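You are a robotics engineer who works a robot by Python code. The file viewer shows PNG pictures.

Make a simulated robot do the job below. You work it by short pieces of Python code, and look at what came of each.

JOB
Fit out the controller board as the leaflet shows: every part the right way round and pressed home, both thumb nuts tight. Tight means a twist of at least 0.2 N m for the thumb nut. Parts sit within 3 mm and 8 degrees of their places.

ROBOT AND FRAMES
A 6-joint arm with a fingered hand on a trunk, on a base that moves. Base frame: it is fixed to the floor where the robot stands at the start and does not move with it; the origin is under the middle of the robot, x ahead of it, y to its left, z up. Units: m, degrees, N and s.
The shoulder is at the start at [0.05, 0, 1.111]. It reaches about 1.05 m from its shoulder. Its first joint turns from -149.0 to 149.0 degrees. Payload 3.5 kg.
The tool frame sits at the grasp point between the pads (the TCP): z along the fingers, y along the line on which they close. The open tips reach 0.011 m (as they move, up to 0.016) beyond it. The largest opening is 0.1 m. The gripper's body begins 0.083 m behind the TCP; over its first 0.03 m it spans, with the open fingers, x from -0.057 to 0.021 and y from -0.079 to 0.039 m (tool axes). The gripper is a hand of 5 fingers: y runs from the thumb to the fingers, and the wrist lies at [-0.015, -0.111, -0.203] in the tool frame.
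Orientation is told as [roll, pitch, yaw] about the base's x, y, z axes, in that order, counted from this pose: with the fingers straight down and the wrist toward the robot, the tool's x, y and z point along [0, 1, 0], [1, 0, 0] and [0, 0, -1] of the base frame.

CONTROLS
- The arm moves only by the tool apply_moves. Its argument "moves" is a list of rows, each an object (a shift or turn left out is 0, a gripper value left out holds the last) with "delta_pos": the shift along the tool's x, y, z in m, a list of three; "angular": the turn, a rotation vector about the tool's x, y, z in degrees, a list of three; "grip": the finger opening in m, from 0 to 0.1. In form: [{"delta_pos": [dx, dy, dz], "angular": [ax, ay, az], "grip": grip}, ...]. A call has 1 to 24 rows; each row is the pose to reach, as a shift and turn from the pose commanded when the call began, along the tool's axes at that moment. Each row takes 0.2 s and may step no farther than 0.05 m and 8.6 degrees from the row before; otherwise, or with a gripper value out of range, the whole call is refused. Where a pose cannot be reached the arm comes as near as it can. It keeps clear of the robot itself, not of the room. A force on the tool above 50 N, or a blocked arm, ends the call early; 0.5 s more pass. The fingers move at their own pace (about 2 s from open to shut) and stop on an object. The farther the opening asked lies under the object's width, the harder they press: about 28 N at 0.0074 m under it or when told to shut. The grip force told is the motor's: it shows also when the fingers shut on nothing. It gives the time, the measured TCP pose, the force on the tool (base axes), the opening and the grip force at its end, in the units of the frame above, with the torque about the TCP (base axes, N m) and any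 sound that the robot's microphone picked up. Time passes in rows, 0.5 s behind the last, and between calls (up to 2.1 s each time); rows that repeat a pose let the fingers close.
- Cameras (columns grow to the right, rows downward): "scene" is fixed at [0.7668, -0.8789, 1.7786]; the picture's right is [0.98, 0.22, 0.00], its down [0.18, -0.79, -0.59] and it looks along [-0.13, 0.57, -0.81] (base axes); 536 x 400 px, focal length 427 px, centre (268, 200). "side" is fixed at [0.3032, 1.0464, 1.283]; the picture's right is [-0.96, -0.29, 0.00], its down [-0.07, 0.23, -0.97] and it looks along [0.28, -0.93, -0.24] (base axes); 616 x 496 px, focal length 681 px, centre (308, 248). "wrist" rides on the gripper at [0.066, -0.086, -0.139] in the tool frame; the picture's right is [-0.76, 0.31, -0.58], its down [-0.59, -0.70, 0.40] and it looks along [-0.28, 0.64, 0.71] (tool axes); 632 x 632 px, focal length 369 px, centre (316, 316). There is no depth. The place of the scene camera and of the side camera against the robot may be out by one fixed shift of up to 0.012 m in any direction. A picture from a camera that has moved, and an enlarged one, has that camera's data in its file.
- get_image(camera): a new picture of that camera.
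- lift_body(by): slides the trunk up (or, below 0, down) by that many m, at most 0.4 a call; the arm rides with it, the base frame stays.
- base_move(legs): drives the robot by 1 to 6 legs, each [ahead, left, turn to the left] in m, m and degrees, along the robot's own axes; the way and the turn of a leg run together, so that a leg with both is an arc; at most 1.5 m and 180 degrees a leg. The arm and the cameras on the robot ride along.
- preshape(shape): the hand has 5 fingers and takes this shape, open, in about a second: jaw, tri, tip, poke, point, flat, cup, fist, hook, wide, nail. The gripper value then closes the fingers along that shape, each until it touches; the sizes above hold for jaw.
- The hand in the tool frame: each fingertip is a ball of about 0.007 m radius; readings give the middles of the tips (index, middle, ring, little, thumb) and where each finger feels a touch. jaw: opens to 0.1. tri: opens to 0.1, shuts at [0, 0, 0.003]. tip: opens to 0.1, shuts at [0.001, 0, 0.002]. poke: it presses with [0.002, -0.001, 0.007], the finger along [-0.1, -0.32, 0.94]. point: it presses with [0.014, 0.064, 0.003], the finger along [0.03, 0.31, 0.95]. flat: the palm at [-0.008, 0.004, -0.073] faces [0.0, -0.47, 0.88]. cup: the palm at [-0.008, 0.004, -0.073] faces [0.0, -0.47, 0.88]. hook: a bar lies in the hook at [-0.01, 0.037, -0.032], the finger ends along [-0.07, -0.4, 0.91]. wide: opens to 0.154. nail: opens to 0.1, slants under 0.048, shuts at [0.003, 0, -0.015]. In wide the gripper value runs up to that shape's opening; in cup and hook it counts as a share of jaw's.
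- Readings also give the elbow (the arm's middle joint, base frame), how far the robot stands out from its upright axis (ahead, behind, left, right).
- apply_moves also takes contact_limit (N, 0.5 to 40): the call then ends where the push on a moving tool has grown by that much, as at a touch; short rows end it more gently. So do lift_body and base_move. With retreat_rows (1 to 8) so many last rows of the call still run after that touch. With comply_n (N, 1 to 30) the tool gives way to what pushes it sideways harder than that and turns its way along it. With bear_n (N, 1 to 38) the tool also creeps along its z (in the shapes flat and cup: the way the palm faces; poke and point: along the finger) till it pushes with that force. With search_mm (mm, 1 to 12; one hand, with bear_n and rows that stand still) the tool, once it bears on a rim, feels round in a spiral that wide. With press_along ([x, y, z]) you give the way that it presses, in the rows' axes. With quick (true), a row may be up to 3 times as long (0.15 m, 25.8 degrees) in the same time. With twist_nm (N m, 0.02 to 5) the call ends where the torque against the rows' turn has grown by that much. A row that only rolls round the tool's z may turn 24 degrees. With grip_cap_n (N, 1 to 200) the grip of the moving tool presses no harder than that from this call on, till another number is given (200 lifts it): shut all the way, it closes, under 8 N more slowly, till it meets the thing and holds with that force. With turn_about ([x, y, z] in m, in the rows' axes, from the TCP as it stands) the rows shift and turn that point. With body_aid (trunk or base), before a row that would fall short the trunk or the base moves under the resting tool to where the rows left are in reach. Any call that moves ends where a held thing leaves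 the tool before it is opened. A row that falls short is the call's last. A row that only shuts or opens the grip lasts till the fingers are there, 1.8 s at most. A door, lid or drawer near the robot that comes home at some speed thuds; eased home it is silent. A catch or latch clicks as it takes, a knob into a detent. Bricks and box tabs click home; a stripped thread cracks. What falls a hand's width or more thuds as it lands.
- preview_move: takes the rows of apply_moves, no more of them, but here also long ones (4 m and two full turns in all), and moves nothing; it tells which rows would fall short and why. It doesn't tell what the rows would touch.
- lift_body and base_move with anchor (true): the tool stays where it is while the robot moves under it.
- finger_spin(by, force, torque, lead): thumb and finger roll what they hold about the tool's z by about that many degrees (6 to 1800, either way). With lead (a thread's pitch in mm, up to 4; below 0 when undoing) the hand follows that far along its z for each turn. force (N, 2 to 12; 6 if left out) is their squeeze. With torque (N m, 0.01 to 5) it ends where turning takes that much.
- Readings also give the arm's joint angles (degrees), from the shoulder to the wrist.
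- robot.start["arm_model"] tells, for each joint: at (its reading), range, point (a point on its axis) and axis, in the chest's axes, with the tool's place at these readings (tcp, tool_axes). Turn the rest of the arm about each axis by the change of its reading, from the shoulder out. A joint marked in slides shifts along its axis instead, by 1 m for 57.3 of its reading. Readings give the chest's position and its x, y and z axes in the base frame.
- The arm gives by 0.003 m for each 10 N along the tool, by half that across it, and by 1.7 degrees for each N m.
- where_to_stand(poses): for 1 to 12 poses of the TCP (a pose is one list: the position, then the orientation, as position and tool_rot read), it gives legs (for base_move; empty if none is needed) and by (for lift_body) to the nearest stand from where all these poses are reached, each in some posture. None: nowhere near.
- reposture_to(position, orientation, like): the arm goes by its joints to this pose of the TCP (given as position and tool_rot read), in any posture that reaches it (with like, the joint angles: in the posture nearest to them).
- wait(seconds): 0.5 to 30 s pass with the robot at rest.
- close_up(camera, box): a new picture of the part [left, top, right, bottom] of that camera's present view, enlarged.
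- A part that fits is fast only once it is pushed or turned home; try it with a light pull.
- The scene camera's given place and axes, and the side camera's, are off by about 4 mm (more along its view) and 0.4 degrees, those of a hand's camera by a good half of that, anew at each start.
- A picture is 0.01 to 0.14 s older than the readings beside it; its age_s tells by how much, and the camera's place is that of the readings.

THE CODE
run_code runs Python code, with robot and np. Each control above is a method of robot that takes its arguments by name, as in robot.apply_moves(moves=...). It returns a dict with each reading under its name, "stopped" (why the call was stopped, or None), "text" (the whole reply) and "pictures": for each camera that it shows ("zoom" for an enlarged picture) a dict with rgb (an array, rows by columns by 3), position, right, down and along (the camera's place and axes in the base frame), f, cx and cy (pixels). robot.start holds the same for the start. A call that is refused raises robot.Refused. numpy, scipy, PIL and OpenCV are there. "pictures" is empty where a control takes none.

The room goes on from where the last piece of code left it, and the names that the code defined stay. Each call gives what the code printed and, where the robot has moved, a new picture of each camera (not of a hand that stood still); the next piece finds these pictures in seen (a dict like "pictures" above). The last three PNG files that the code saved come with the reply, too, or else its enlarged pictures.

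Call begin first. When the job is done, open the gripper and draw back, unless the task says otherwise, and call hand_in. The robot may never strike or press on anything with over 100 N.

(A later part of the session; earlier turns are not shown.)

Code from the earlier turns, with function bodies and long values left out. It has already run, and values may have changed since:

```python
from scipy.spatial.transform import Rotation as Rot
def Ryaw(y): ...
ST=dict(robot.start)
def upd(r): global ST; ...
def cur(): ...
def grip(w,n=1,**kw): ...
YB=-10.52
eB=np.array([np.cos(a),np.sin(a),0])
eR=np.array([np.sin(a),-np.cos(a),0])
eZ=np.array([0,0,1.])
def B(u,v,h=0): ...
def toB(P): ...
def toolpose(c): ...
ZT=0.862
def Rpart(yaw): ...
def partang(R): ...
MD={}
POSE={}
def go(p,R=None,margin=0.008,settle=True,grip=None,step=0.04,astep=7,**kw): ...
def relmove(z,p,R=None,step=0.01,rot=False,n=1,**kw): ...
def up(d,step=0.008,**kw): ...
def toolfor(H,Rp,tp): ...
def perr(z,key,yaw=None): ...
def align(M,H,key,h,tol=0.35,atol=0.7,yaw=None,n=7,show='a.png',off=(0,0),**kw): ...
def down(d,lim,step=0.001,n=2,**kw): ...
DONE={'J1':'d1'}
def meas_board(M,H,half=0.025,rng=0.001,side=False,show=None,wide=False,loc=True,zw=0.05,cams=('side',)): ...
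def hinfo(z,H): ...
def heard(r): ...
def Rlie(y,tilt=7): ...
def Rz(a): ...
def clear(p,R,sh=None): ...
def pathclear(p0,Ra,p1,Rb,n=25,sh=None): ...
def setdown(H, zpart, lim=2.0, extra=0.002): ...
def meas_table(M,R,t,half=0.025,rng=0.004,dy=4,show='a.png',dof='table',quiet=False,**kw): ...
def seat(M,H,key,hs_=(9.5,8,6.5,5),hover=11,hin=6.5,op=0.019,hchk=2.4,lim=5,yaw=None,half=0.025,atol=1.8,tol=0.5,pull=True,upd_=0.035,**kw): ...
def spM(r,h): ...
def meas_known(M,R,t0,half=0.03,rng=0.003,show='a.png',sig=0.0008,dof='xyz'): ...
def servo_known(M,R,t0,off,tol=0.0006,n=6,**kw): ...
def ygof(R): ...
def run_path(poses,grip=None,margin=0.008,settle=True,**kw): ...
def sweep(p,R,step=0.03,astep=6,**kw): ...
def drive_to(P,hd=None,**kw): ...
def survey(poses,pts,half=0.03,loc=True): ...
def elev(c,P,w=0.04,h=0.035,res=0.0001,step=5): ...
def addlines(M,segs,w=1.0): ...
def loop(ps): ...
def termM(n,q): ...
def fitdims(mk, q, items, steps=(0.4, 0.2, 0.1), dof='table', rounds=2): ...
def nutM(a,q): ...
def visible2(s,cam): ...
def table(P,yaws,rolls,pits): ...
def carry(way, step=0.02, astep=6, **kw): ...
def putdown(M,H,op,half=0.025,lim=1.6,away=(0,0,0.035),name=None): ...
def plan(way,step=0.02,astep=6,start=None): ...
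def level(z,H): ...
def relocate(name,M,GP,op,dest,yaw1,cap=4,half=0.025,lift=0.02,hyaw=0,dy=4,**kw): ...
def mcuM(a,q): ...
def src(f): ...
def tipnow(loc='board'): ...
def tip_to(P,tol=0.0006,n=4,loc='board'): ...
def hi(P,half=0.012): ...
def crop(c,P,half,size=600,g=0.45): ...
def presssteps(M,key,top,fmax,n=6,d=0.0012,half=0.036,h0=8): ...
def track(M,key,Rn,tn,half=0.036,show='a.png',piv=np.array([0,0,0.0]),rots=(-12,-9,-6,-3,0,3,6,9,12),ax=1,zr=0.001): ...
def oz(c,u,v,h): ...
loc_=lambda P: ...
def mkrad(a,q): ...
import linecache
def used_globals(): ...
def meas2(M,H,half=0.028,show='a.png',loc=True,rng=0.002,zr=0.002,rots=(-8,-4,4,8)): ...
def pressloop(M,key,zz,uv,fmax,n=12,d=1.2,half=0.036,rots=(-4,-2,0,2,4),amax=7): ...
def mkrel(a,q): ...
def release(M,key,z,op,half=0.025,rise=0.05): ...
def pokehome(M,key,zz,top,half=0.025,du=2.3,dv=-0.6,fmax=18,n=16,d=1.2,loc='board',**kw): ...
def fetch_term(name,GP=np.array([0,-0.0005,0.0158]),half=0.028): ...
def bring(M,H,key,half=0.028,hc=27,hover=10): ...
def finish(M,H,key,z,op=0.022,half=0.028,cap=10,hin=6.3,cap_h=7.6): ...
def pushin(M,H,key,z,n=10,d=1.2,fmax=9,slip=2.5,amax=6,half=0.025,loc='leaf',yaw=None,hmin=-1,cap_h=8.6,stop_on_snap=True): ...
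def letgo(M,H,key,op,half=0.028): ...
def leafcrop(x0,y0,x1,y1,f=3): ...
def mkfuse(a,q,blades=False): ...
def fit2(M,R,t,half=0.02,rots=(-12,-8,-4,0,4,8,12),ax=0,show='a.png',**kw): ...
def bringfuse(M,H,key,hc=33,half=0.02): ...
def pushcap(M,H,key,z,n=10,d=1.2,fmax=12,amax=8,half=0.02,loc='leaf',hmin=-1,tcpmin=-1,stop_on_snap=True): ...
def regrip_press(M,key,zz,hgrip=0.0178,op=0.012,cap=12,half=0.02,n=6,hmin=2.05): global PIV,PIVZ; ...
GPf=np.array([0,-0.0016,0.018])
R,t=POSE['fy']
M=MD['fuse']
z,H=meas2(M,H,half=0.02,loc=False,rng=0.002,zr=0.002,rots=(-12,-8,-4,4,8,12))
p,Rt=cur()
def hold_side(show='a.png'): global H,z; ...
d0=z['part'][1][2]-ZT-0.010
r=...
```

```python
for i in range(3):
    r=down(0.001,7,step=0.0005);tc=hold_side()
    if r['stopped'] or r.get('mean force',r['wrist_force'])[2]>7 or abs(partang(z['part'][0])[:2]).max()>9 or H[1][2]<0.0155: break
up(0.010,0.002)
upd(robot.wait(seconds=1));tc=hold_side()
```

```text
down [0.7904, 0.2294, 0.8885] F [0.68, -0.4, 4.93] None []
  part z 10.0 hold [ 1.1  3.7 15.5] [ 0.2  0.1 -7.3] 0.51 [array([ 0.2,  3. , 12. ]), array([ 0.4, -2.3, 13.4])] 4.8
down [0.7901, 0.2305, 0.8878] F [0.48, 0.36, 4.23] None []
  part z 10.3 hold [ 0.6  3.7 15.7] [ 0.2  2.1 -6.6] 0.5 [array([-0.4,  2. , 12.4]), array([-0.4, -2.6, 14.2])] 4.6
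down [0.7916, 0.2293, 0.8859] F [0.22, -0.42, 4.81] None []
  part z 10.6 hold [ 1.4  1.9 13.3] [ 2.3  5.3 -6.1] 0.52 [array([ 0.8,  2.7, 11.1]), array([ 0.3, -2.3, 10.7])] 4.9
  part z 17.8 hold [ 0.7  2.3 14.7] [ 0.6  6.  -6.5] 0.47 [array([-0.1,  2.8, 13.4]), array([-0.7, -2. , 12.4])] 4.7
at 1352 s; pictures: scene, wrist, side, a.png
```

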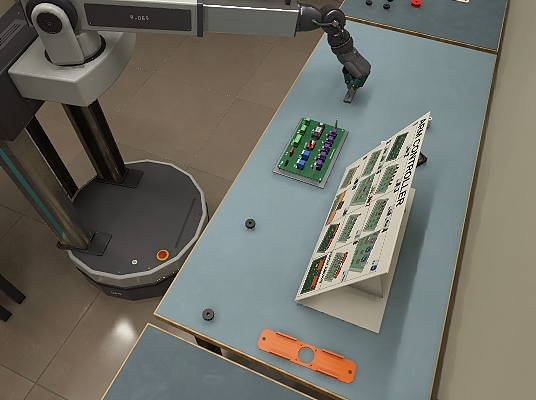

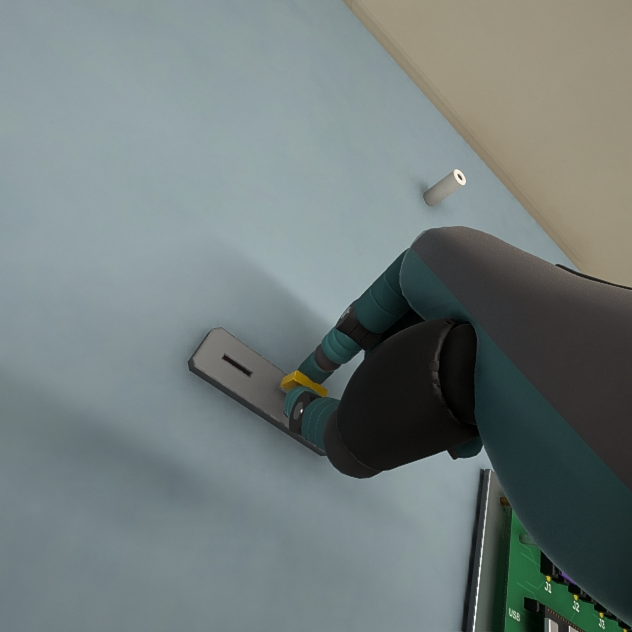

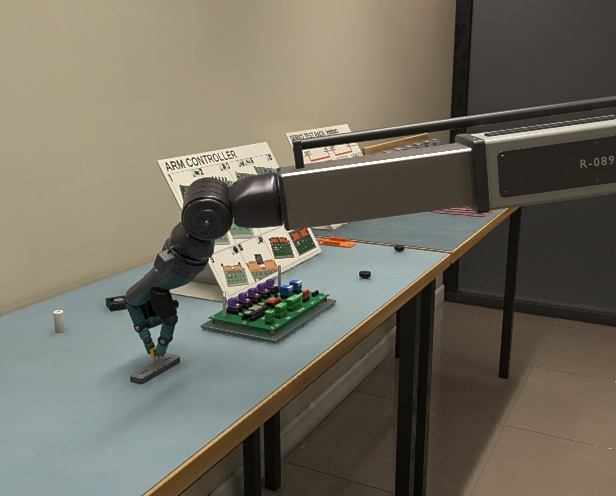

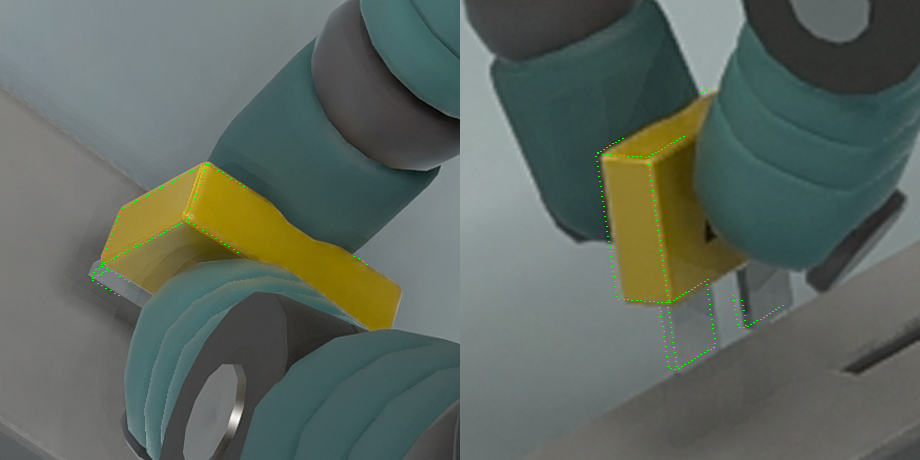

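```python
PIV=np.array([0,0,0.0125]);PIVZ=(H[1]+H[0]@PIV)[2]
z,H=bringfuse(M,H,'F20')
grip(0.0,2,grip_cap_n=11)
z,H=meas2(M,H,half=0.02,loc='leaf',rng=0.001,zr=0.001);hinfo(z,H)
z,H=align(M,H,'F20',10.8,atol=1.5,n=6,tol=0.4,half=0.02,side=True,loc='leaf',zw=0.005,off=(0.3,0))
```

```text
hold [ 1.38  1.89 13.8 ] ang [  0.19  -0.24 -10.71] score 0.544 w 0.0047 gf 4.2 touch [[0.0008, 0.0055, 0.0023], [0.0008, -0.0002, 0.0025]]
hold [ 0.54  2.41 14.78] ang [ -1.41  -0.36 -11.09] score 0.608 w 0.0051 gf 4.6 touch [[0.0011, 0.0052, 0.0017], [0.0008, 0.0005, 0.0017]]
F20 off u,v,h [ 1.63  0.88 17.02] ang [ 0.36 -1.41 -0.58] score 0.608 n 31 F [-0.3, -0.2, -0.3] w 0.0051 gf 4.6
F20 off u,v,h [ 1.65  0.78 17.02] ang [-0.13 -1.34 -0.87] score 0.602 n 31 F [-0.3, -0.2, -0.3] w 0.0051 gf 4.6
F20 off u,v,h [-0.3  -0.14 10.96] ang [ 0.23 -0.84  0.14] score 0.592 n 31 F [0.1, -0.6, 0.4] w 0.0051 gf 4.3
hold [ 1.03  1.76 14.44] ang [-0.45  2.21 -0.59] score 0.601 w 0.0058 gf 11.2 touch [[0.0023, 0.0046, 0.0024], [0.0013, -0.0006, 0.0016]]
F20 off u,v,h [-1.24 -1.16 11.24] ang [-2.94  0.48  9.59] score 0.597 n 30 F [0.0, -0.7, -0.1] w 0.0058 gf 11.2
F20 off u,v,h [ 1.12  0.86 11.29] ang [-0.29 -1.12  0.18] score 0.571 n 38 F [1.0, 0.2, -0.1] w 0.006 gf 10.2
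F20 off u,v,h [ 1.1   0.17 10.54] ang [ 0.41 -2.44  0.41] score 0.572 n 38 F [0.1, 0.2, 0.2] w 0.006 gf 11.4
F20 off u,v,h [-0.24  0.28 10.75] ang [-0.48 -0.04 -0.16] score 0.568 n 35 F [0.1, -1.1, 0.0] w 0.006 gf 11.5
F20 off u,v,h [ 0.08 -0.1  10.81] ang [-1.18  0.42 -1.04] score 0.566 n 35 F [-1.2, 0.5, 0.6] w 0.006 gf 10.9
at 1364 s; pictures: scene, wrist, side, b.png, a.png
```

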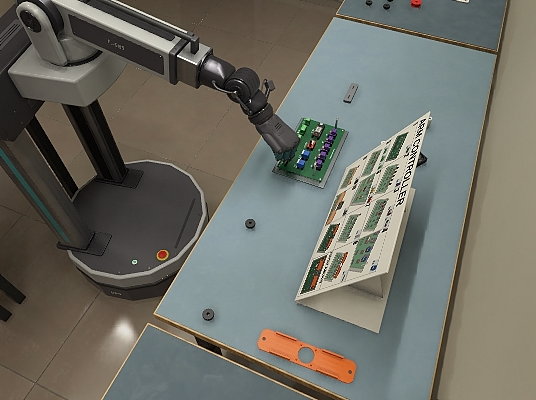

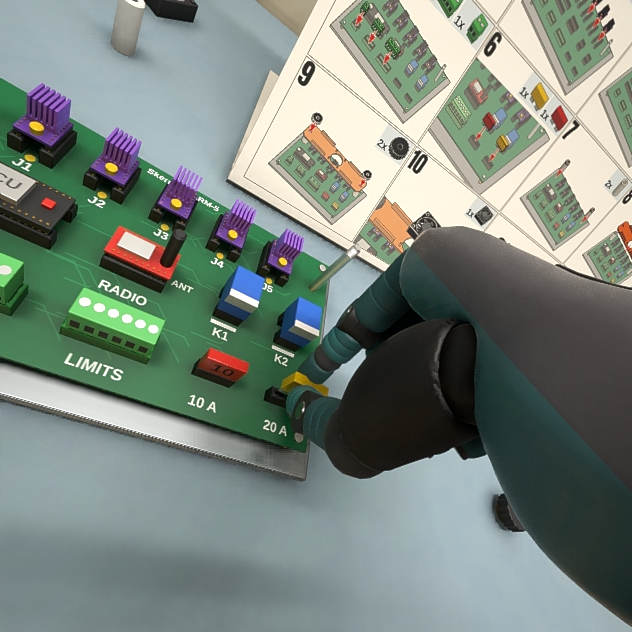

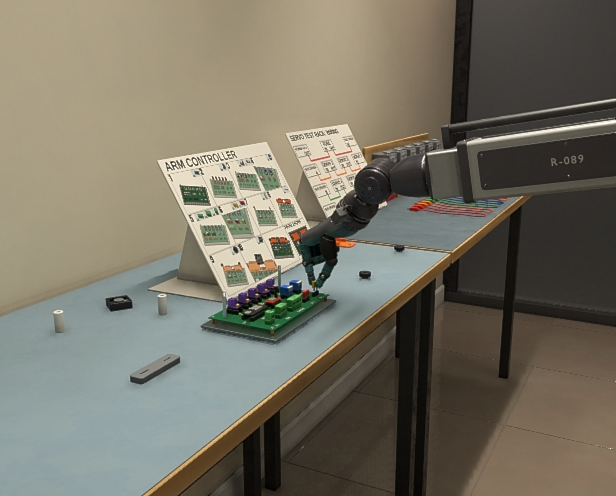

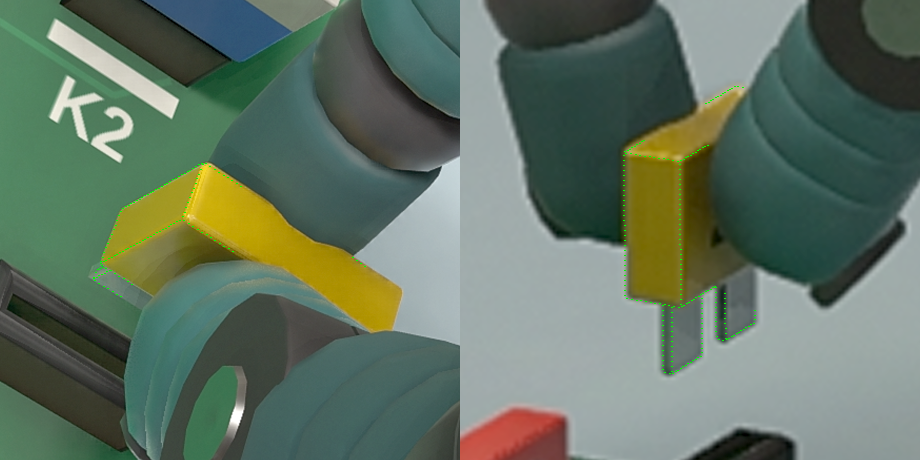

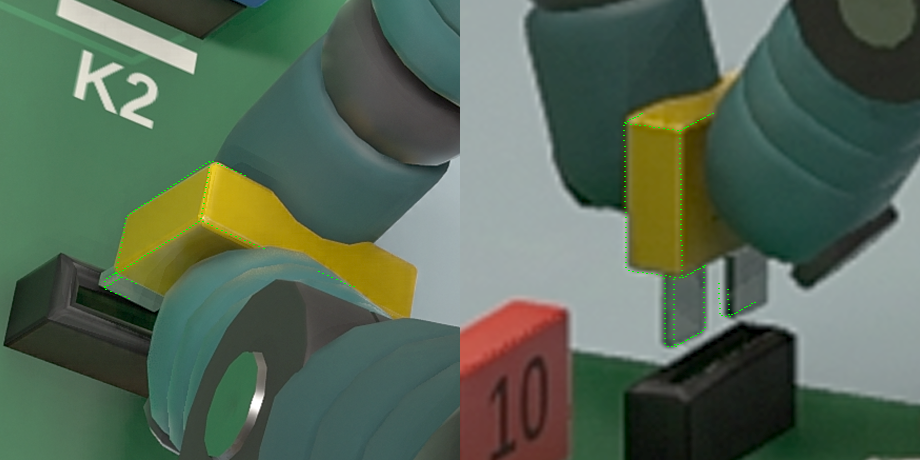

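```python
for i in range(12):
    b,an=perr(z,'F20');p,Rt=toolpose(z)
    if b[2]<6.7: break
    if b[2]>9.8: e=-0.5*b[0];d=1.1
    elif abs(b[0])<0.3: e=-0.5*b[0];d=1.2
    else: e=-0.55*b[0];d=0.35 if b[2]>8.3 else -0.5
    F=np.array(ST['mean force']);ev_=0.2*(F@eB) if b[2]<9.6 else -0.5*b[1]
    r=relmove(z,p+(eR*e+eB*ev_-eZ*d)/1000,contact_limit=5,step=0.0015,n=2);print(r.get('mean force'))
    z,H=meas_board(M,H,half=0.02,side=True,loc='leaf',zw=0.003,rng=0.001,wide=True,show='a.png')
    if r['mean force'][2]>7.5 or abs(perr(z,'F20')[1]).max()>9: break
perr(z,'F20')
```

```text
F20 off u,v,h [ 0.08 -0.1  10.81] ang [-1.18  0.42 -1.04] score 0.566 n 35 F [-1.2, 0.5, 0.6] w 0.006 gf 10.9
Traceback (most recent call last):
  File "code200", line 7, in <module>
    F=np.array(ST['mean force']);ev_=0.2*(F@eB) if b[2]<9.6 else -0.5*b[1]
               ~~^^^^^^^^^^^^^^
KeyError: 'mean force'
at 1364 s; pictures: none, as the robot has not moved
```

```python
for i in range(12):
    b,an=perr(z,'F20');p,Rt=toolpose(z)
    if b[2]<6.7 or abs(an).max()>9: break
    if b[2]>9.8: e=-0.5*b[0];d=1.1
    elif abs(b[0])<0.3: e=-0.5*b[0];d=1.2
    else: e=-0.55*b[0];d=0.35 if b[2]>8.3 else -0.5
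    F=np.array(ST.get('mean force',[0,0,0]));ev_=0.2*(F@eB) if b[2]<9.6 else -0.5*b[1]
    r=relmove(z,p+(eR*e+eB*ev_-eZ*d)/1000,contact_limit=5,step=0.0015,n=2);print(r.get('mean force'))
    z,H=meas_board(M,H,half=0.02,side=True,loc='leaf',zw=0.003,rng=0.001,wide=True,show='a.png')
    if r['stopped'] or r['mean force'][2]>7.5: break
perr(z,'F20')
```

```text
F20 off u,v,h [ 0.08 -0.1  10.81] ang [-1.18  0.42 -1.04] score 0.566 n 35 F [-1.2, 0.5, 0.6] w 0.006 gf 10.9
[0.2, -0.15, 0.19]
F20 off u,v,h [-0.59  0.84  9.45] ang [-2.04  1.57 -1.04] score 0.539 n 35 F [0.2, -0.5, 0.4] w 0.006 gf 10.7
[0.7, 0.49, 1.18]
F20 off u,v,h [-1.07 -0.05  9.54] ang [ 1.26  3.21 -1.59] score 0.608 n 35 F [0.3, 0.8, 0.7] w 0.0056 gf 11.1
[0.83, 0.3, 1.11]
F20 off u,v,h [-1.28 -0.06  9.5 ] ang [ 2.75  6.06 -0.72] score 0.617 n 35 F [1.3, 0.2, 2.2] w 0.0056 gf 11.0
[1.05, 0.47, 1.72]
F20 off u,v,h [-1.04  0.15  9.02] ang [ 4.04 10.58 -0.63] score 0.606 n 34 F [1.0, 1.5, 3.0] w 0.0056 gf 11.1
F20 off u,v,h [-1.04  0.15  9.02] ang [ 4.04 10.58 -0.63] score 0.606 n 34 F [1.0, 1.5, 3.0] w 0.0056 gf 11.1
at 1367 s; pictures: scene, wrist, side, a.png
```

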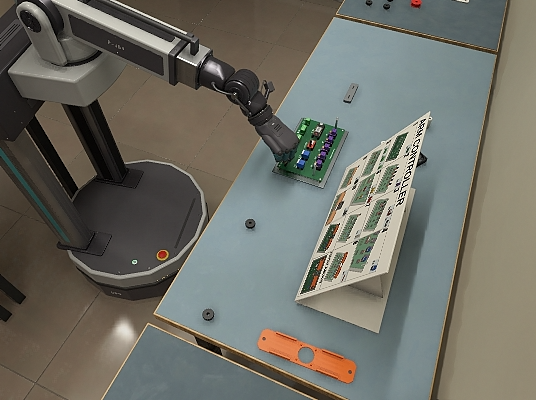

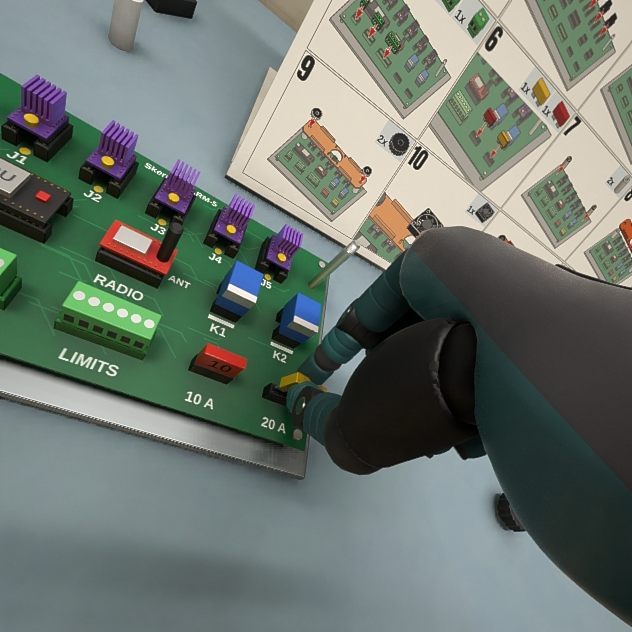

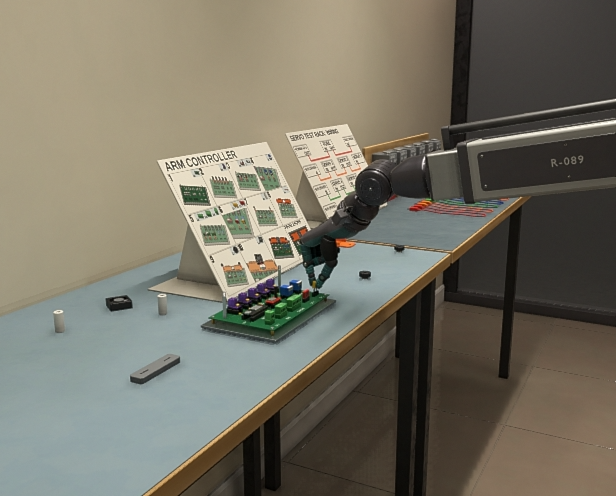

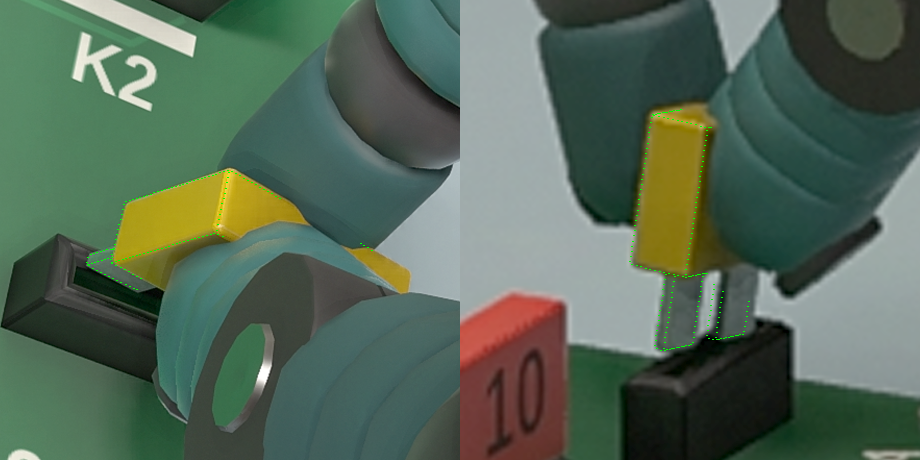

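```python
def reapproach(M,H,key,half=0.02,off=0.15,h0=15):
    z,H=align(M,H,key,h0,atol=1.2,n=4,tol=1.0,half=half,side=True,loc='leaf',zw=0.005)
    for i in range(12):
        b,an=perr(z,key);p,Rt=toolpose(z);e=b[:2]-[off,0]
        good=abs(e[0])<0.3 and abs(e[1])<0.6
        if b[2]<9.3: break
        d=1.0 if (b[2]>11.3 or good) else 0.15
        r=relmove(z,p+(-eR*e[0]*0.6-eB*e[1]*0.6-eZ*d)/1000,contact_limit=4,step=0.0015,n=2)
        z,H=meas_board(M,H,half=half,side=True,loc='leaf',zw=0.003,rng=0.001,wide=True,show='a.png')
    return z,H
up(0.006,0.002)
z,H=meas2(M,H,half=0.02,loc='leaf',rng=0.001,zr=0.001);hinfo(z,H)
z,H=reapproach(M,H,'F20');perr(z,'F20')
```

```text
hold [ 2.35  1.33 13.76] ang [  5.    -0.41 -18.74] score 0.593 w 0.0056 gf 10.9 touch [[0.0018, 0.0056, 0.0017], [0.0017, -0.0016, 0.0013]]
F20 off u,v,h [-0.52 -0.89 13.89] ang [ 0.84  4.88 -8.19] score 0.598 n 35 F [-0.7, -0.1, 0.5] w 0.0056 gf 10.9
F20 off u,v,h [-0.19  0.06 15.35] ang [-0.99  0.09 -0.28] score 0.599 n 33 F [0.0, 0.4, -0.6] w 0.0063 gf 10.9
F20 off u,v,h [-0.19  0.06 15.35] ang [-0.99  0.09 -0.28] score 0.599 n 33 F [0.0, 0.4, -0.6] w 0.0063 gf 10.9
F20 off u,v,h [ 0.72  0.27 14.49] ang [-1.81 -1.63 -0.  ] score 0.574 n 34 F [1.0, 0.4, -0.7] w 0.0063 gf 10.8
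F20 off u,v,h [ 0.5  -0.52 13.73] ang [-1.63 -1.73 -0.28] score 0.588 n 34 F [-0.9, 0.0, -0.5] w 0.0063 gf 10.8
F20 off u,v,h [ 0.46 -0.5  13.74] ang [-1.45 -1.74 -0.1 ] score 0.586 n 34 F [0.8, 1.0, 0.7] w 0.0063 gf 11.2
F20 off u,v,h [ 0.95  0.32 12.52] ang [-1.56 -1.87 -1.21] score 0.601 n 33 F [-0.1, 0.3, 0.4] w 0.0063 gf 10.8
F20 off u,v,h [ 0.36 -0.3  11.27] ang [-1.71 -1.89 -1.05] score 0.596 n 33 F [0.5, 0.3, -0.8] w 0.0063 gf 10.6
F20 off u,v,h [-0.82 -1.63 10.46] ang [-4.71 -1.34  8.13] score 0.555 n 33 F [0.1, 0.0, -0.4] w 0.003 gf 10.5
F20 off u,v,h [-0.69 -0.95  9.77] ang [-7.13 -2.01  9.16] score 0.575 n 33 F [-1.3, 0.2, 0.6] w 0.0063 gf 10.6
F20 off u,v,h [-0.78 -0.29 10.04] ang [-5.7   1.65 10.9 ] score 0.584 n 33 F [-0.6, 0.1, 0.8] w 0.0067 gf 11.0
F20 off u,v,h [-0.65 -0.03  9.5 ] ang [-6.46  1.53 -0.01] score 0.591 n 33 F [-1.3, 1.2, 0.9] w 0.0067 gf 11.5
F20 off u,v,h [-0.74 -0.01  9.39] ang [-6.58  2.3   0.2 ] score 0.591 n 33 F [-0.7, 0.5, 0.3] w 0.0067 gf 11.0
F20 off u,v,h [-0.86  0.15  9.28] ang [-6.64  2.82  1.31] score 0.597 n 33 F [-0.5, 0.3, 0.4] w 0.0067 gf 10.8
F20 off u,v,h [-0.86  0.15  9.28] ang [-6.64  2.82  1.31] score 0.597 n 33 F [-0.5, 0.3, 0.4] w 0.0067 gf 10.8
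at 1378 s; pictures: scene, wrist, side, a.png
```

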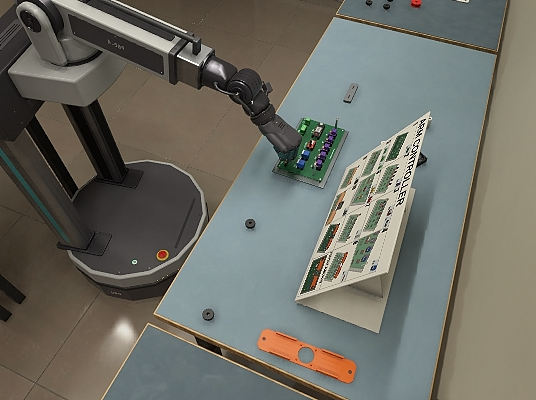

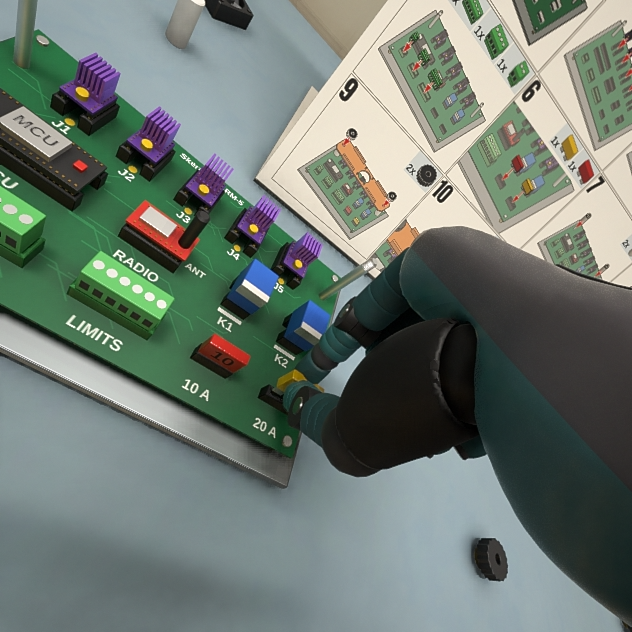

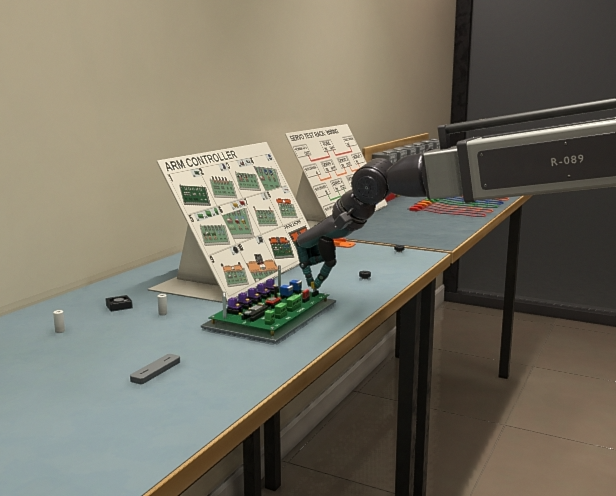

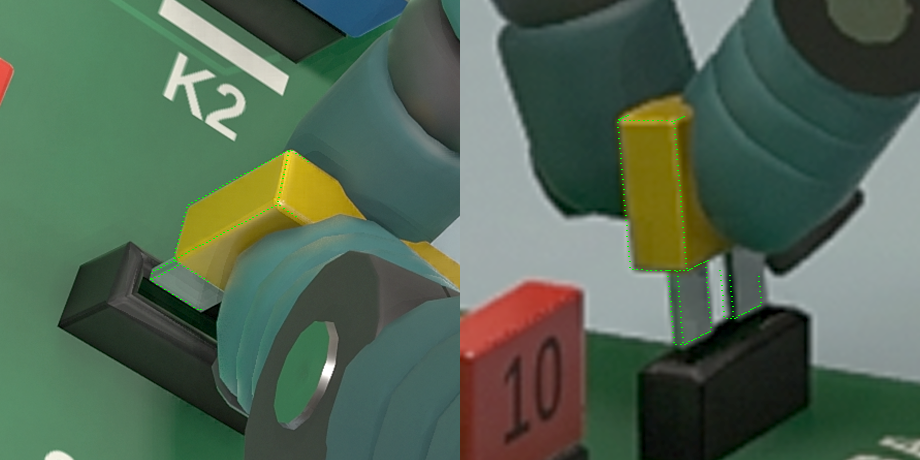

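```python
for i in range(9):
    b,an=perr(z,'F20');p,Rt=toolpose(z)
    if b[2]<6.7 or abs(an).max()>13: break
    centred=abs(b[0])<0.3 and abs(an).max()<6
    if centred:
        F=np.array(ST.get('mean force',[0,0,0]));hp=H[1][2]*1000-3
        e=-0.4*(b[:2]+hp*np.radians([an[1],-an[0]]))
        r=relmove(z,p+(eR*e[0]+eB*e[1]-eZ*1.3)/1000,contact_limit=5,step=0.0015,n=2)
    else:
        Rn,tn=z['part'];Rd=Rpart(YB)@Rot.from_rotvec(an*0.4+[0,-0.6,0],degrees=True).as_matrix()
        pp,Rr=toolfor(H,Rd,B(86+b[0]*0.3,-44,b[2]+(0.3 if b[2]<8.3 else -0.2)))
        r=relmove(z,pp,Rr,rot=True,contact_limit=5,step=0.0015,n=2)
    print(centred,r.get('mean force'))
    z,H=meas_board(M,H,half=0.02,side=True,loc='leaf',zw=0.003,rng=0.001,wide=True,show='a.png')
    if r['stopped'] or r['mean force'][2]>7.5: break
perr(z,'F20')
```

```text
F20 off u,v,h [-0.86  0.15  9.28] ang [-6.64  2.82  1.31] score 0.597 n 33 F [-0.5, 0.3, 0.4] w 0.0067 gf 10.8
False [0.37, -0.09, 0.8]
F20 off u,v,h [1.08 0.04 9.21] ang [ 0.18 -1.05 -0.25] score 0.598 n 36 F [1.3, 0.0, 1.3] w 0.0068 gf 11.0
False [0.32, -0.25, 0.31]
F20 off u,v,h [0.35 0.51 8.91] ang [-0.58  1.55  3.7 ] score 0.547 n 36 F [0.0, -0.3, 0.5] w 0.0068 gf 10.4
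False [0.77, -0.43, -0.24]
F20 off u,v,h [-0.04 -0.05  9.53] ang [ 0.78 -0.59  0.16] score 0.554 n 38 F [1.0, -0.1, -1.0] w 0.0068 gf 11.2
True [-0.83, -0.08, 1.43]
F20 off u,v,h [ 0.3  -0.13  9.52] ang [-0.14 -3.17 -0.47] score 0.578 n 39 F [-0.6, 0.0, 1.9] w 0.0068 gf 10.9
True [-0.82, -0.21, 2.67]
F20 off u,v,h [-0.35  0.02  8.13] ang [-1.59 -1.08  2.42] score 0.518 n 36 F [-0.7, 0.4, 1.7] w 0.0068 gf 11.5
False [-0.62, 0.11, 1.64]
F20 off u,v,h [-0.61  0.49  7.56] ang [-0.45  0.21  5.14] score 0.529 n 37 F [-1.1, -0.2, 1.7] w 0.0067 gf 11.2
False [-0.41, 0.49, 0.34]
F20 off u,v,h [0.4  0.37 8.16] ang [ 1.36 -2.54  2.55] score 0.552 n 41 F [-0.6, 1.4, -0.5] w 0.0067 gf 11.0
False [0.24, 0.66, 0.35]
F20 off u,v,h [0.67 0.07 8.3 ] ang [ 1.84 -0.91  0.53] score 0.567 n 42 F [0.4, 0.7, 1.0] w 0.0066 gf 11.0
False [0.37, -0.23, 1.29]
F20 off u,v,h [-0.23 -0.29  8.29] ang [ 1.46 -0.57  0.32] score 0.563 n 42 F [0.0, 0.6, 1.3] w 0.0066 gf 11.1
at 1386 s; pictures: scene, wrist, side, a.png
```

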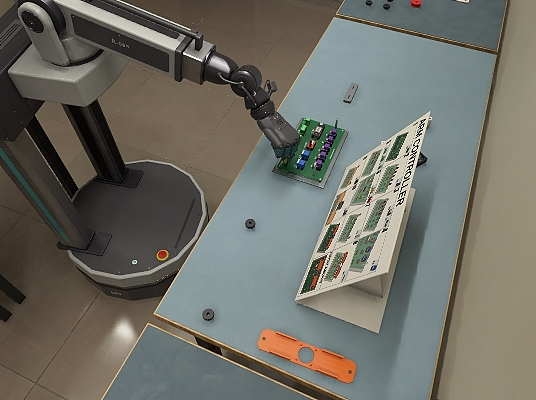

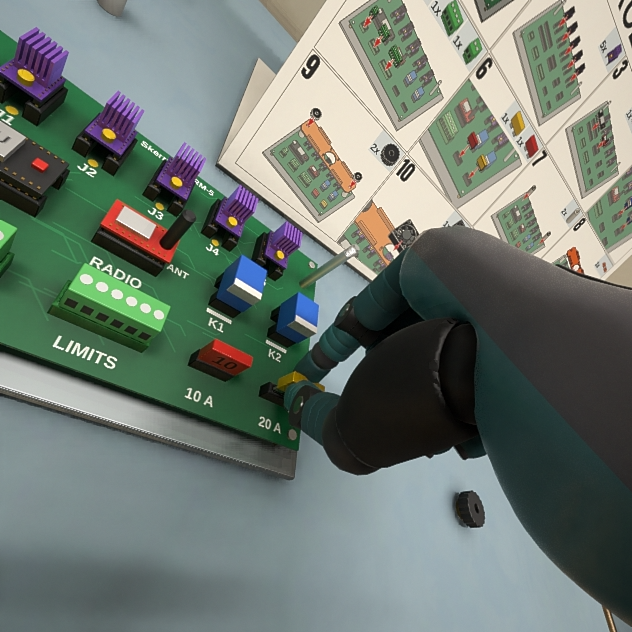

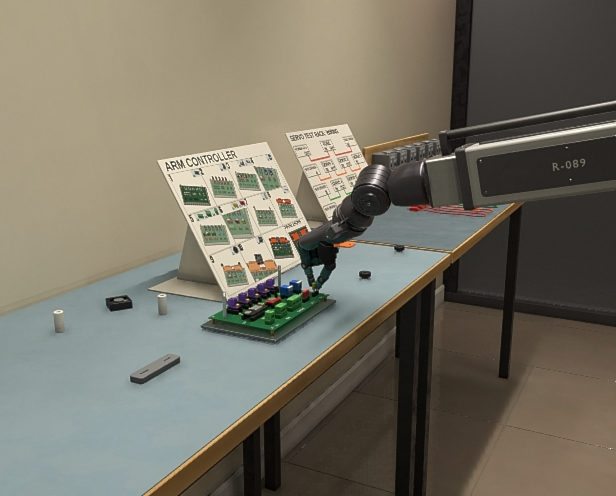

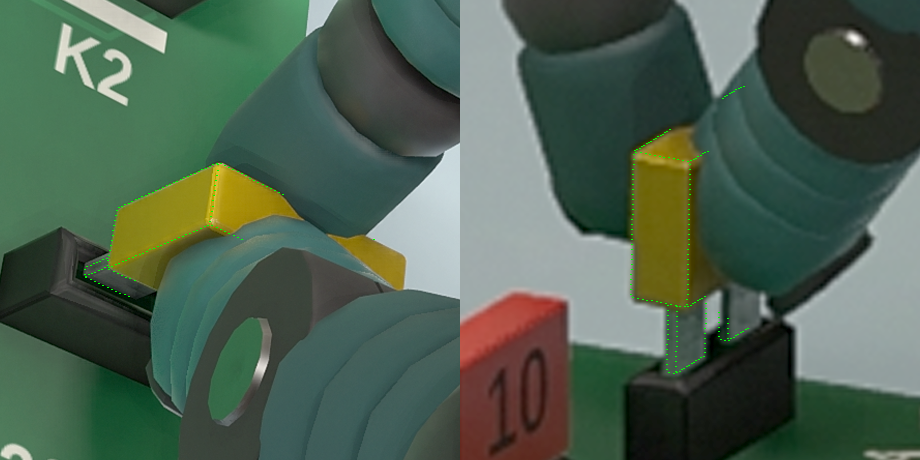

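```python
p,Rt=toolpose(z)
r=relmove(z,p+(eR*0.3-eZ*2.5)/1000,contact_limit=7,step=0.0015,n=2);print(r.get('mean force'))
z,H=meas_board(M,H,half=0.02,side=True,loc='leaf',zw=0.003,rng=0.001,wide=True,show='b.png')
b,an=perr(z,'F20')
if abs(b[0])<0.45 and abs(an).max()<7:
    ok,z,H=pushcap(M,H,'F20',z,n=8,d=1.1,tcpmin=14.8,fmax=11,amax=9);print(ok,toB(toolpose(z)[0]))
```

```text
[0.43, 0.87, 5.03]
F20 off u,v,h [0.09 0.15 7.66] ang [ 2.55 -0.11  1.98] score 0.546 n 42 F [0.2, -0.7, 4.4] w 0.0066 gf 11.5
F20 off u,v,h [0.09 0.15 7.66] ang [ 2.55 -0.11  1.98] score 0.546 n 42 F [0.2, -0.7, 4.4] w 0.0066 gf 11.5
   meanF [-0.62, 1.71, 6.72] hold [ 4.17  0.88 13.  ] 
F20 off u,v,h [0.67 0.6  6.66] ang [2.2  0.59 2.32] score 0.549 n 40 F [0.4, 1.8, 6.0] w 0.0062 gf 10.8
   meanF [0.56, 0.58, 7.16] hold [ 4.02  1.11 12.48] 
F20 off u,v,h [0.56 0.78 6.62] ang [ 6.54 -0.25  2.72] score 0.55 n 39 F [0.8, 0.9, 7.8] w 0.0011 gf 10.9
   meanF [0.83, 1.34, 7.96] hold [ 3.92  0.3  12.36] 
F20 off u,v,h [0.68 0.43 6.15] ang [4.19 0.29 2.08] score 0.576 n 38 F [-0.2, 1.2, 8.3] w 0.001 gf 10.8
   meanF [-0.25, 1.57, 8.97] hold [ 3.4   0.03 11.96] 
F20 off u,v,h [0.69 0.05 5.57] ang [-0.56  0.4   0.46] score 0.539 n 39 F [-0.4, 1.8, 8.8] w 0.0153 gf 10.4
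   meanF [-0.27, -0.34, 8.42] hold [ 2.94  0.34 11.79] 
F20 off u,v,h [0.66 0.09 5.57] ang [ 0.43 -1.62  0.05] score 0.541 n 39 F [-0.6, -1.0, 8.3] w 0.0155 gf 11.3
   meanF [-0.15, -0.2, 8.37] hold [ 3.29  0.28 12.14] 
F20 off u,v,h [ 0.64 -0.14  3.74] ang [-0.57 -0.47  0.09] score 0.517 n 39 F [0.3, 0.0, 8.1] w 0.0051 gf 10.9
   meanF [-0.37, -1.11, 9.03] hold [ 2.72  0.18 12.23] heard: snap
F20 off u,v,h [ 0.59 -0.27  2.29] ang [-1.23 -2.94 -0.54] score 0.481 n 39 F [-0.2, -2.3, 8.2] w 0.0063 gf 10.8
True [ 87.3378 -45.8866  14.6853]
at 1393 s; pictures: scene, wrist, side, b.png, a.png
```

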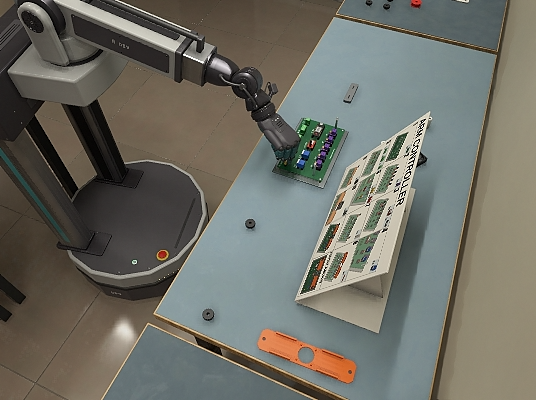

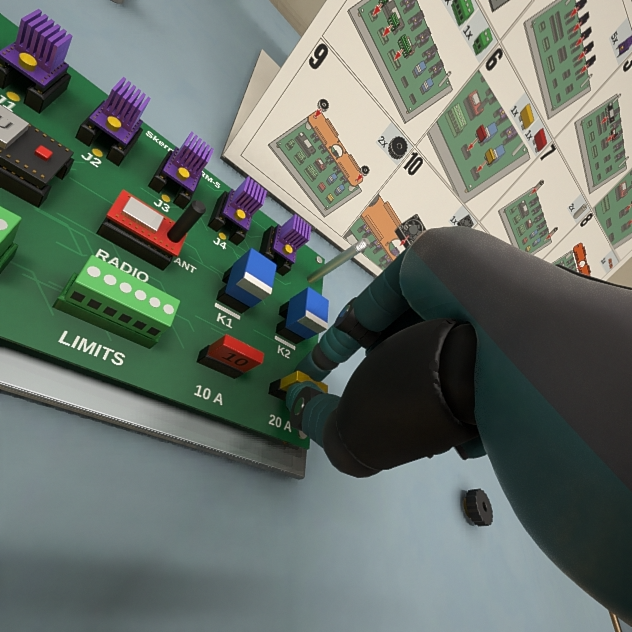

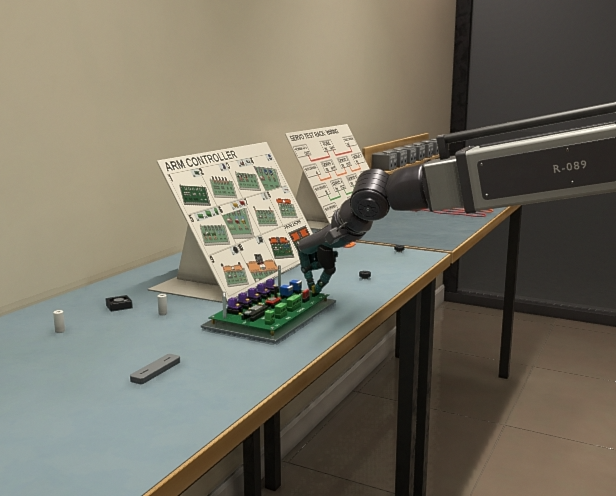

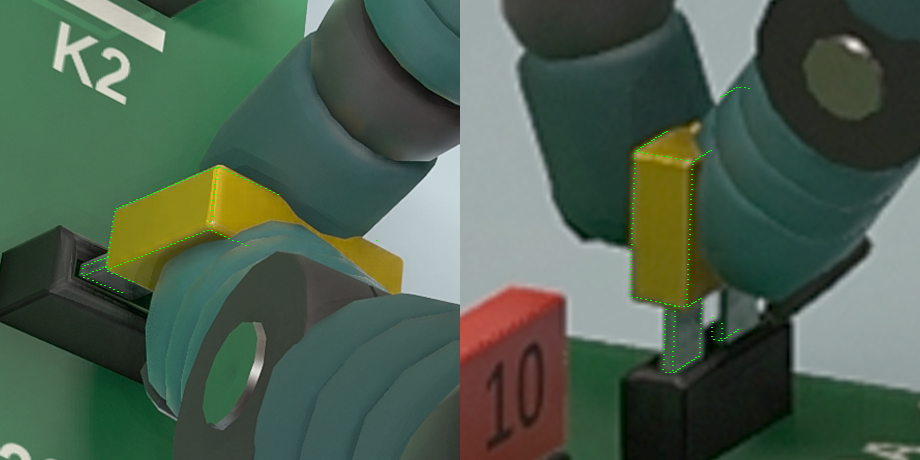

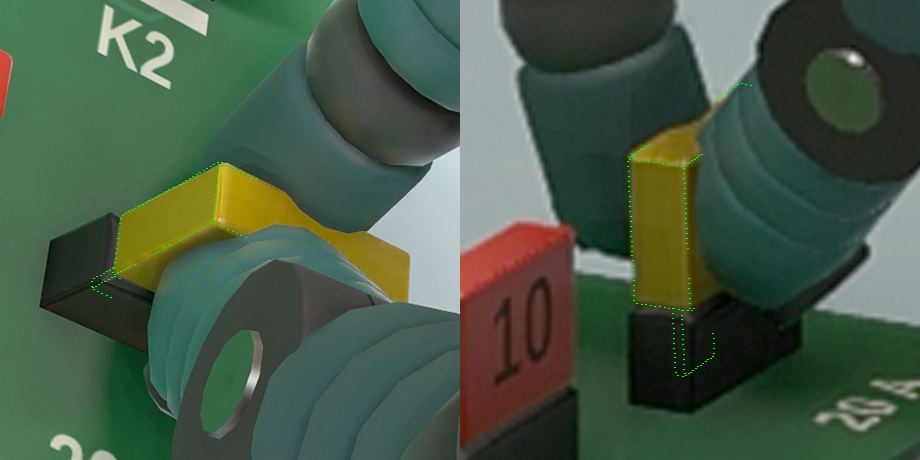

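```python
zz=release(MD['fuse0'],'F20',z,0.022,half=0.02,rise=0.045);DONE['F20']=zz['part']
go(B(95,-50,62),Ryaw(YB),astep=5)
zz=track(MD['fuse0'],'F20',*zz['part'],half=0.02,rots=(0,),show='a.png')
zq=track(MD['fuse0'],'F10',*DONE['F10'],half=0.02,rots=(0,),show='b.png')
```

```text
open 0.0215 None 
F20 off u,v,h [ 0.03 -0.21  2.1 ] ang [-1.37 -0.37  0.95] score 0.676 n 13 F [0.1, 0.9, 0.1] w 0.0215 gf 0.2
F20 off u,v,h [ 0.26 -0.23  2.12] ang [-1.39 -1.7   0.16] score 0.688 n 14 F [-0.3, 0.2, -0.3] w 0.0215 gf 0.1
F10 off u,v,h [-0.3  -0.09  2.03] ang [-0.39  0.88  1.28] score 0.68 n 14 F [-0.3, 0.2, -0.3] w 0.0215 gf 0.1
at 1400 s; pictures: scene, wrist, side, a.png, b.png
```

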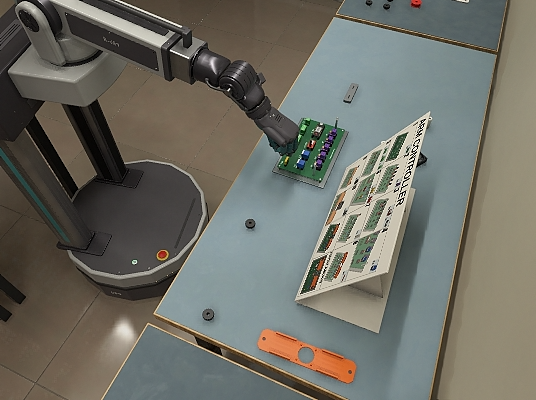

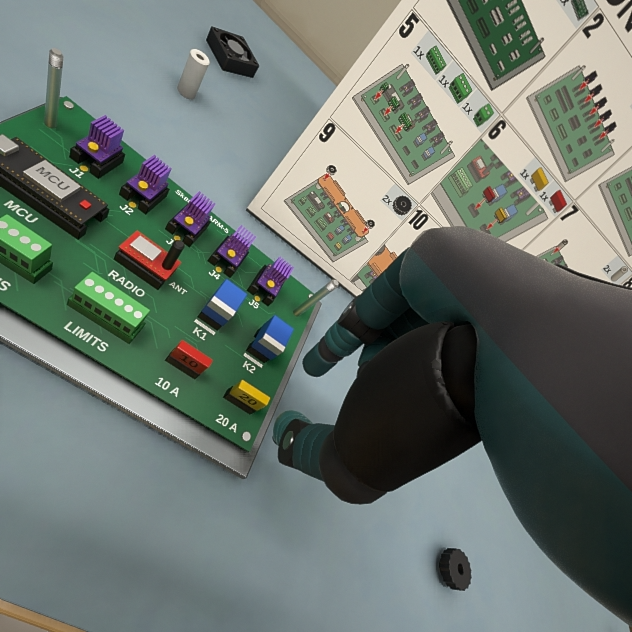

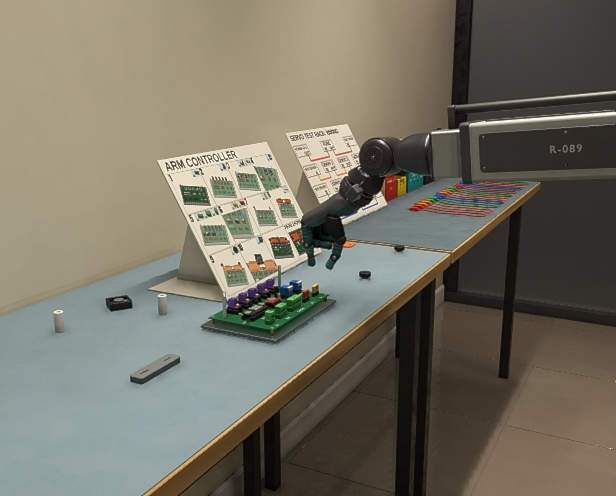

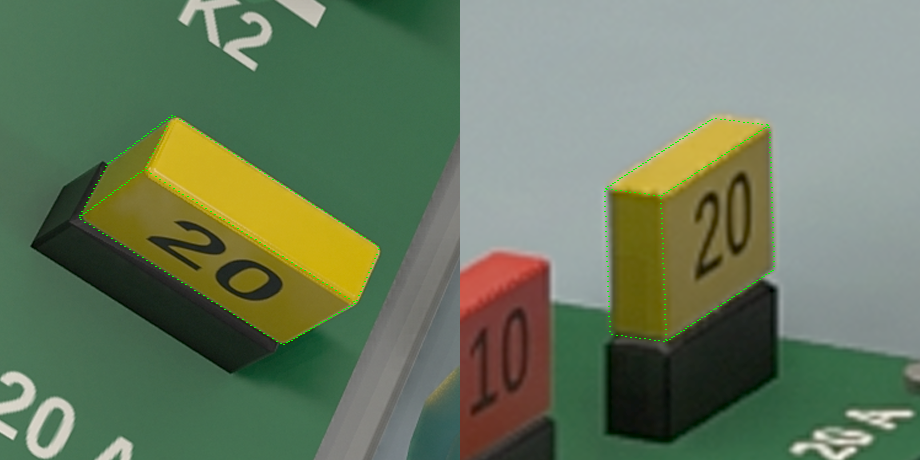

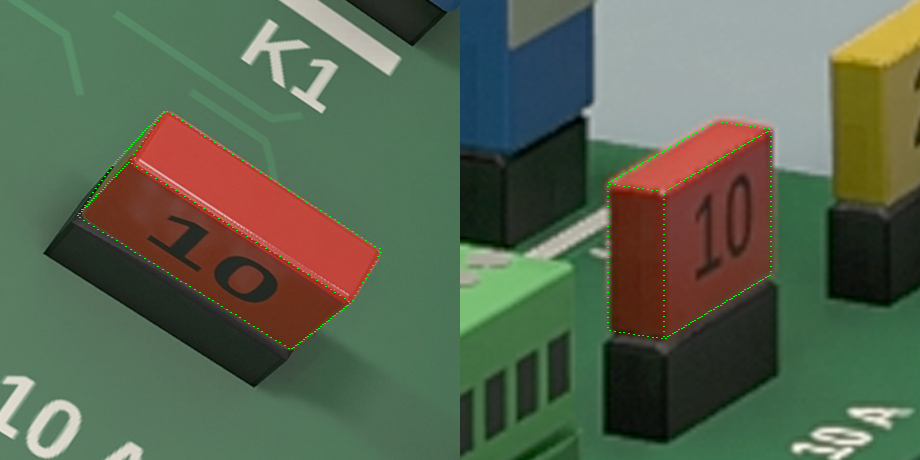

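```python
print(MD.keys())
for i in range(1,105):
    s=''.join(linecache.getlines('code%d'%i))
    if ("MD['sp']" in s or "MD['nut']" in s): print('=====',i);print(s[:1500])
go(B(30,-30,68),Ryaw(YB))
dk=[k for k in MD if k in('drv','d','driver')]
print(dk)
```

```text
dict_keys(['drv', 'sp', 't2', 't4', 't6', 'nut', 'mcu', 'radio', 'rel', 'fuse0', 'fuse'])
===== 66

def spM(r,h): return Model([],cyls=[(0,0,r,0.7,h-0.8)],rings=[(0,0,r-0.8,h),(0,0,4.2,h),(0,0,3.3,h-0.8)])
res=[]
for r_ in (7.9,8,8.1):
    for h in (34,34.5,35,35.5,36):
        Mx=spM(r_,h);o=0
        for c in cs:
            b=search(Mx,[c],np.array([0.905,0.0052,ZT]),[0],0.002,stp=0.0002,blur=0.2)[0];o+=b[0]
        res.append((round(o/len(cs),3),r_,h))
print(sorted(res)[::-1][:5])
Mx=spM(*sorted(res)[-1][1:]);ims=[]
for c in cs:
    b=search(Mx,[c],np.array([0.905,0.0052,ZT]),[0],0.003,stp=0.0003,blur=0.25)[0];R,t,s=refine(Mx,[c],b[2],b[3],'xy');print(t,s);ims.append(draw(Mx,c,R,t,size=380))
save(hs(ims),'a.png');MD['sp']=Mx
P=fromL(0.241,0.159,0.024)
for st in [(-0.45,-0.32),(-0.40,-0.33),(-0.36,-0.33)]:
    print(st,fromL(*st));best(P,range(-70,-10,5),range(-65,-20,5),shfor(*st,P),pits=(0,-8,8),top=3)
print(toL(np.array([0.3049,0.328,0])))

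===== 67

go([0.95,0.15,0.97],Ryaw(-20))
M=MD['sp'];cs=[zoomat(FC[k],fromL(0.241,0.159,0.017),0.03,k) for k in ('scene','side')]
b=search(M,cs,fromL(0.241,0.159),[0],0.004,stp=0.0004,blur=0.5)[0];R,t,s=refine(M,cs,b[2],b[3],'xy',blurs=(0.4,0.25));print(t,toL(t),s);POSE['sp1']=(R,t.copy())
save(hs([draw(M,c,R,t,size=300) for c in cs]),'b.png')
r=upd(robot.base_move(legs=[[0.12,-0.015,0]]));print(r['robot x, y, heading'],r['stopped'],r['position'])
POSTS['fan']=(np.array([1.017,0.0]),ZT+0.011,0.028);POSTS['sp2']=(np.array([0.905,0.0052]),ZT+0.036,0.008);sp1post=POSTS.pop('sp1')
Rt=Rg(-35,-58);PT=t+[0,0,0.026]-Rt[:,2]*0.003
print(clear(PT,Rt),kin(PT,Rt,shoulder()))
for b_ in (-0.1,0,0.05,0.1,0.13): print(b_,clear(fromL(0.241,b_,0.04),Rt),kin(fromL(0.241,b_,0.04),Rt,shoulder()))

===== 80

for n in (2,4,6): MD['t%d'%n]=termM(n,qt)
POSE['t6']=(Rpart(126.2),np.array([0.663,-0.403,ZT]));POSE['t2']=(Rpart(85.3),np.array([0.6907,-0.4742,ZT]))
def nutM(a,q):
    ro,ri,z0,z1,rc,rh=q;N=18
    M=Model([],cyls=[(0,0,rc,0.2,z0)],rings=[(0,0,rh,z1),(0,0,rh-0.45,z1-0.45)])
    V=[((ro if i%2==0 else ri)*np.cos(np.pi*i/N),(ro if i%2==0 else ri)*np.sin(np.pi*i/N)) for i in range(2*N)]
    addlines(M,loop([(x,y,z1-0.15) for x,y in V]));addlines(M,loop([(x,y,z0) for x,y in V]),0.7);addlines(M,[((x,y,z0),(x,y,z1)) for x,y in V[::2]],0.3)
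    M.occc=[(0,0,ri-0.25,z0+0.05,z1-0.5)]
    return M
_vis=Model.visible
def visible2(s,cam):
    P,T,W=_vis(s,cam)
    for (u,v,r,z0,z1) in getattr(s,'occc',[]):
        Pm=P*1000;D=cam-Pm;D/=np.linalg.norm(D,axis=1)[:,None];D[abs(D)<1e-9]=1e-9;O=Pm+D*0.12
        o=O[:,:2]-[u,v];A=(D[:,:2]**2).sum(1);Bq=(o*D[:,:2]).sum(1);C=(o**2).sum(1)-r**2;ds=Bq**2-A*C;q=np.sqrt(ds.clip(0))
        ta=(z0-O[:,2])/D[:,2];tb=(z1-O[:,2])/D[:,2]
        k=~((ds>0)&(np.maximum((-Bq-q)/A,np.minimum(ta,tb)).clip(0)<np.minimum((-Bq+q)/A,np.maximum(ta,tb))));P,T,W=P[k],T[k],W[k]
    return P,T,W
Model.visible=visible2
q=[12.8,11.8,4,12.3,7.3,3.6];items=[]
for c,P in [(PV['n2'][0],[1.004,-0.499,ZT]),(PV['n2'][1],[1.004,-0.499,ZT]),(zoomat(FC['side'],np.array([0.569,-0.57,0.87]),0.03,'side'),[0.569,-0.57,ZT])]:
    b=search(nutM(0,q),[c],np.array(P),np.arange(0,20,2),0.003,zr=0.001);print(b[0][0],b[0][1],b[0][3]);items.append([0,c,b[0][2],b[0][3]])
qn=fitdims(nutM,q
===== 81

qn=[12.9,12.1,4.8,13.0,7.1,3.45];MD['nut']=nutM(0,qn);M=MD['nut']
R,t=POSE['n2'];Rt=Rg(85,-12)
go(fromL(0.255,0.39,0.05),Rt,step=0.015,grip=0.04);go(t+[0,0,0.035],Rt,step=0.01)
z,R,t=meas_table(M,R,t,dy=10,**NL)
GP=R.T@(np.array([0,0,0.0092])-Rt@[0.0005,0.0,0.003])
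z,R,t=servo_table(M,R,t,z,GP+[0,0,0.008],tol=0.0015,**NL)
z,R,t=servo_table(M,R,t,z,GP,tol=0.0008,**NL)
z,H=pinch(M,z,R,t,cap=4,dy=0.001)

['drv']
at 1401 s; pictures: scene, wrist, side
```

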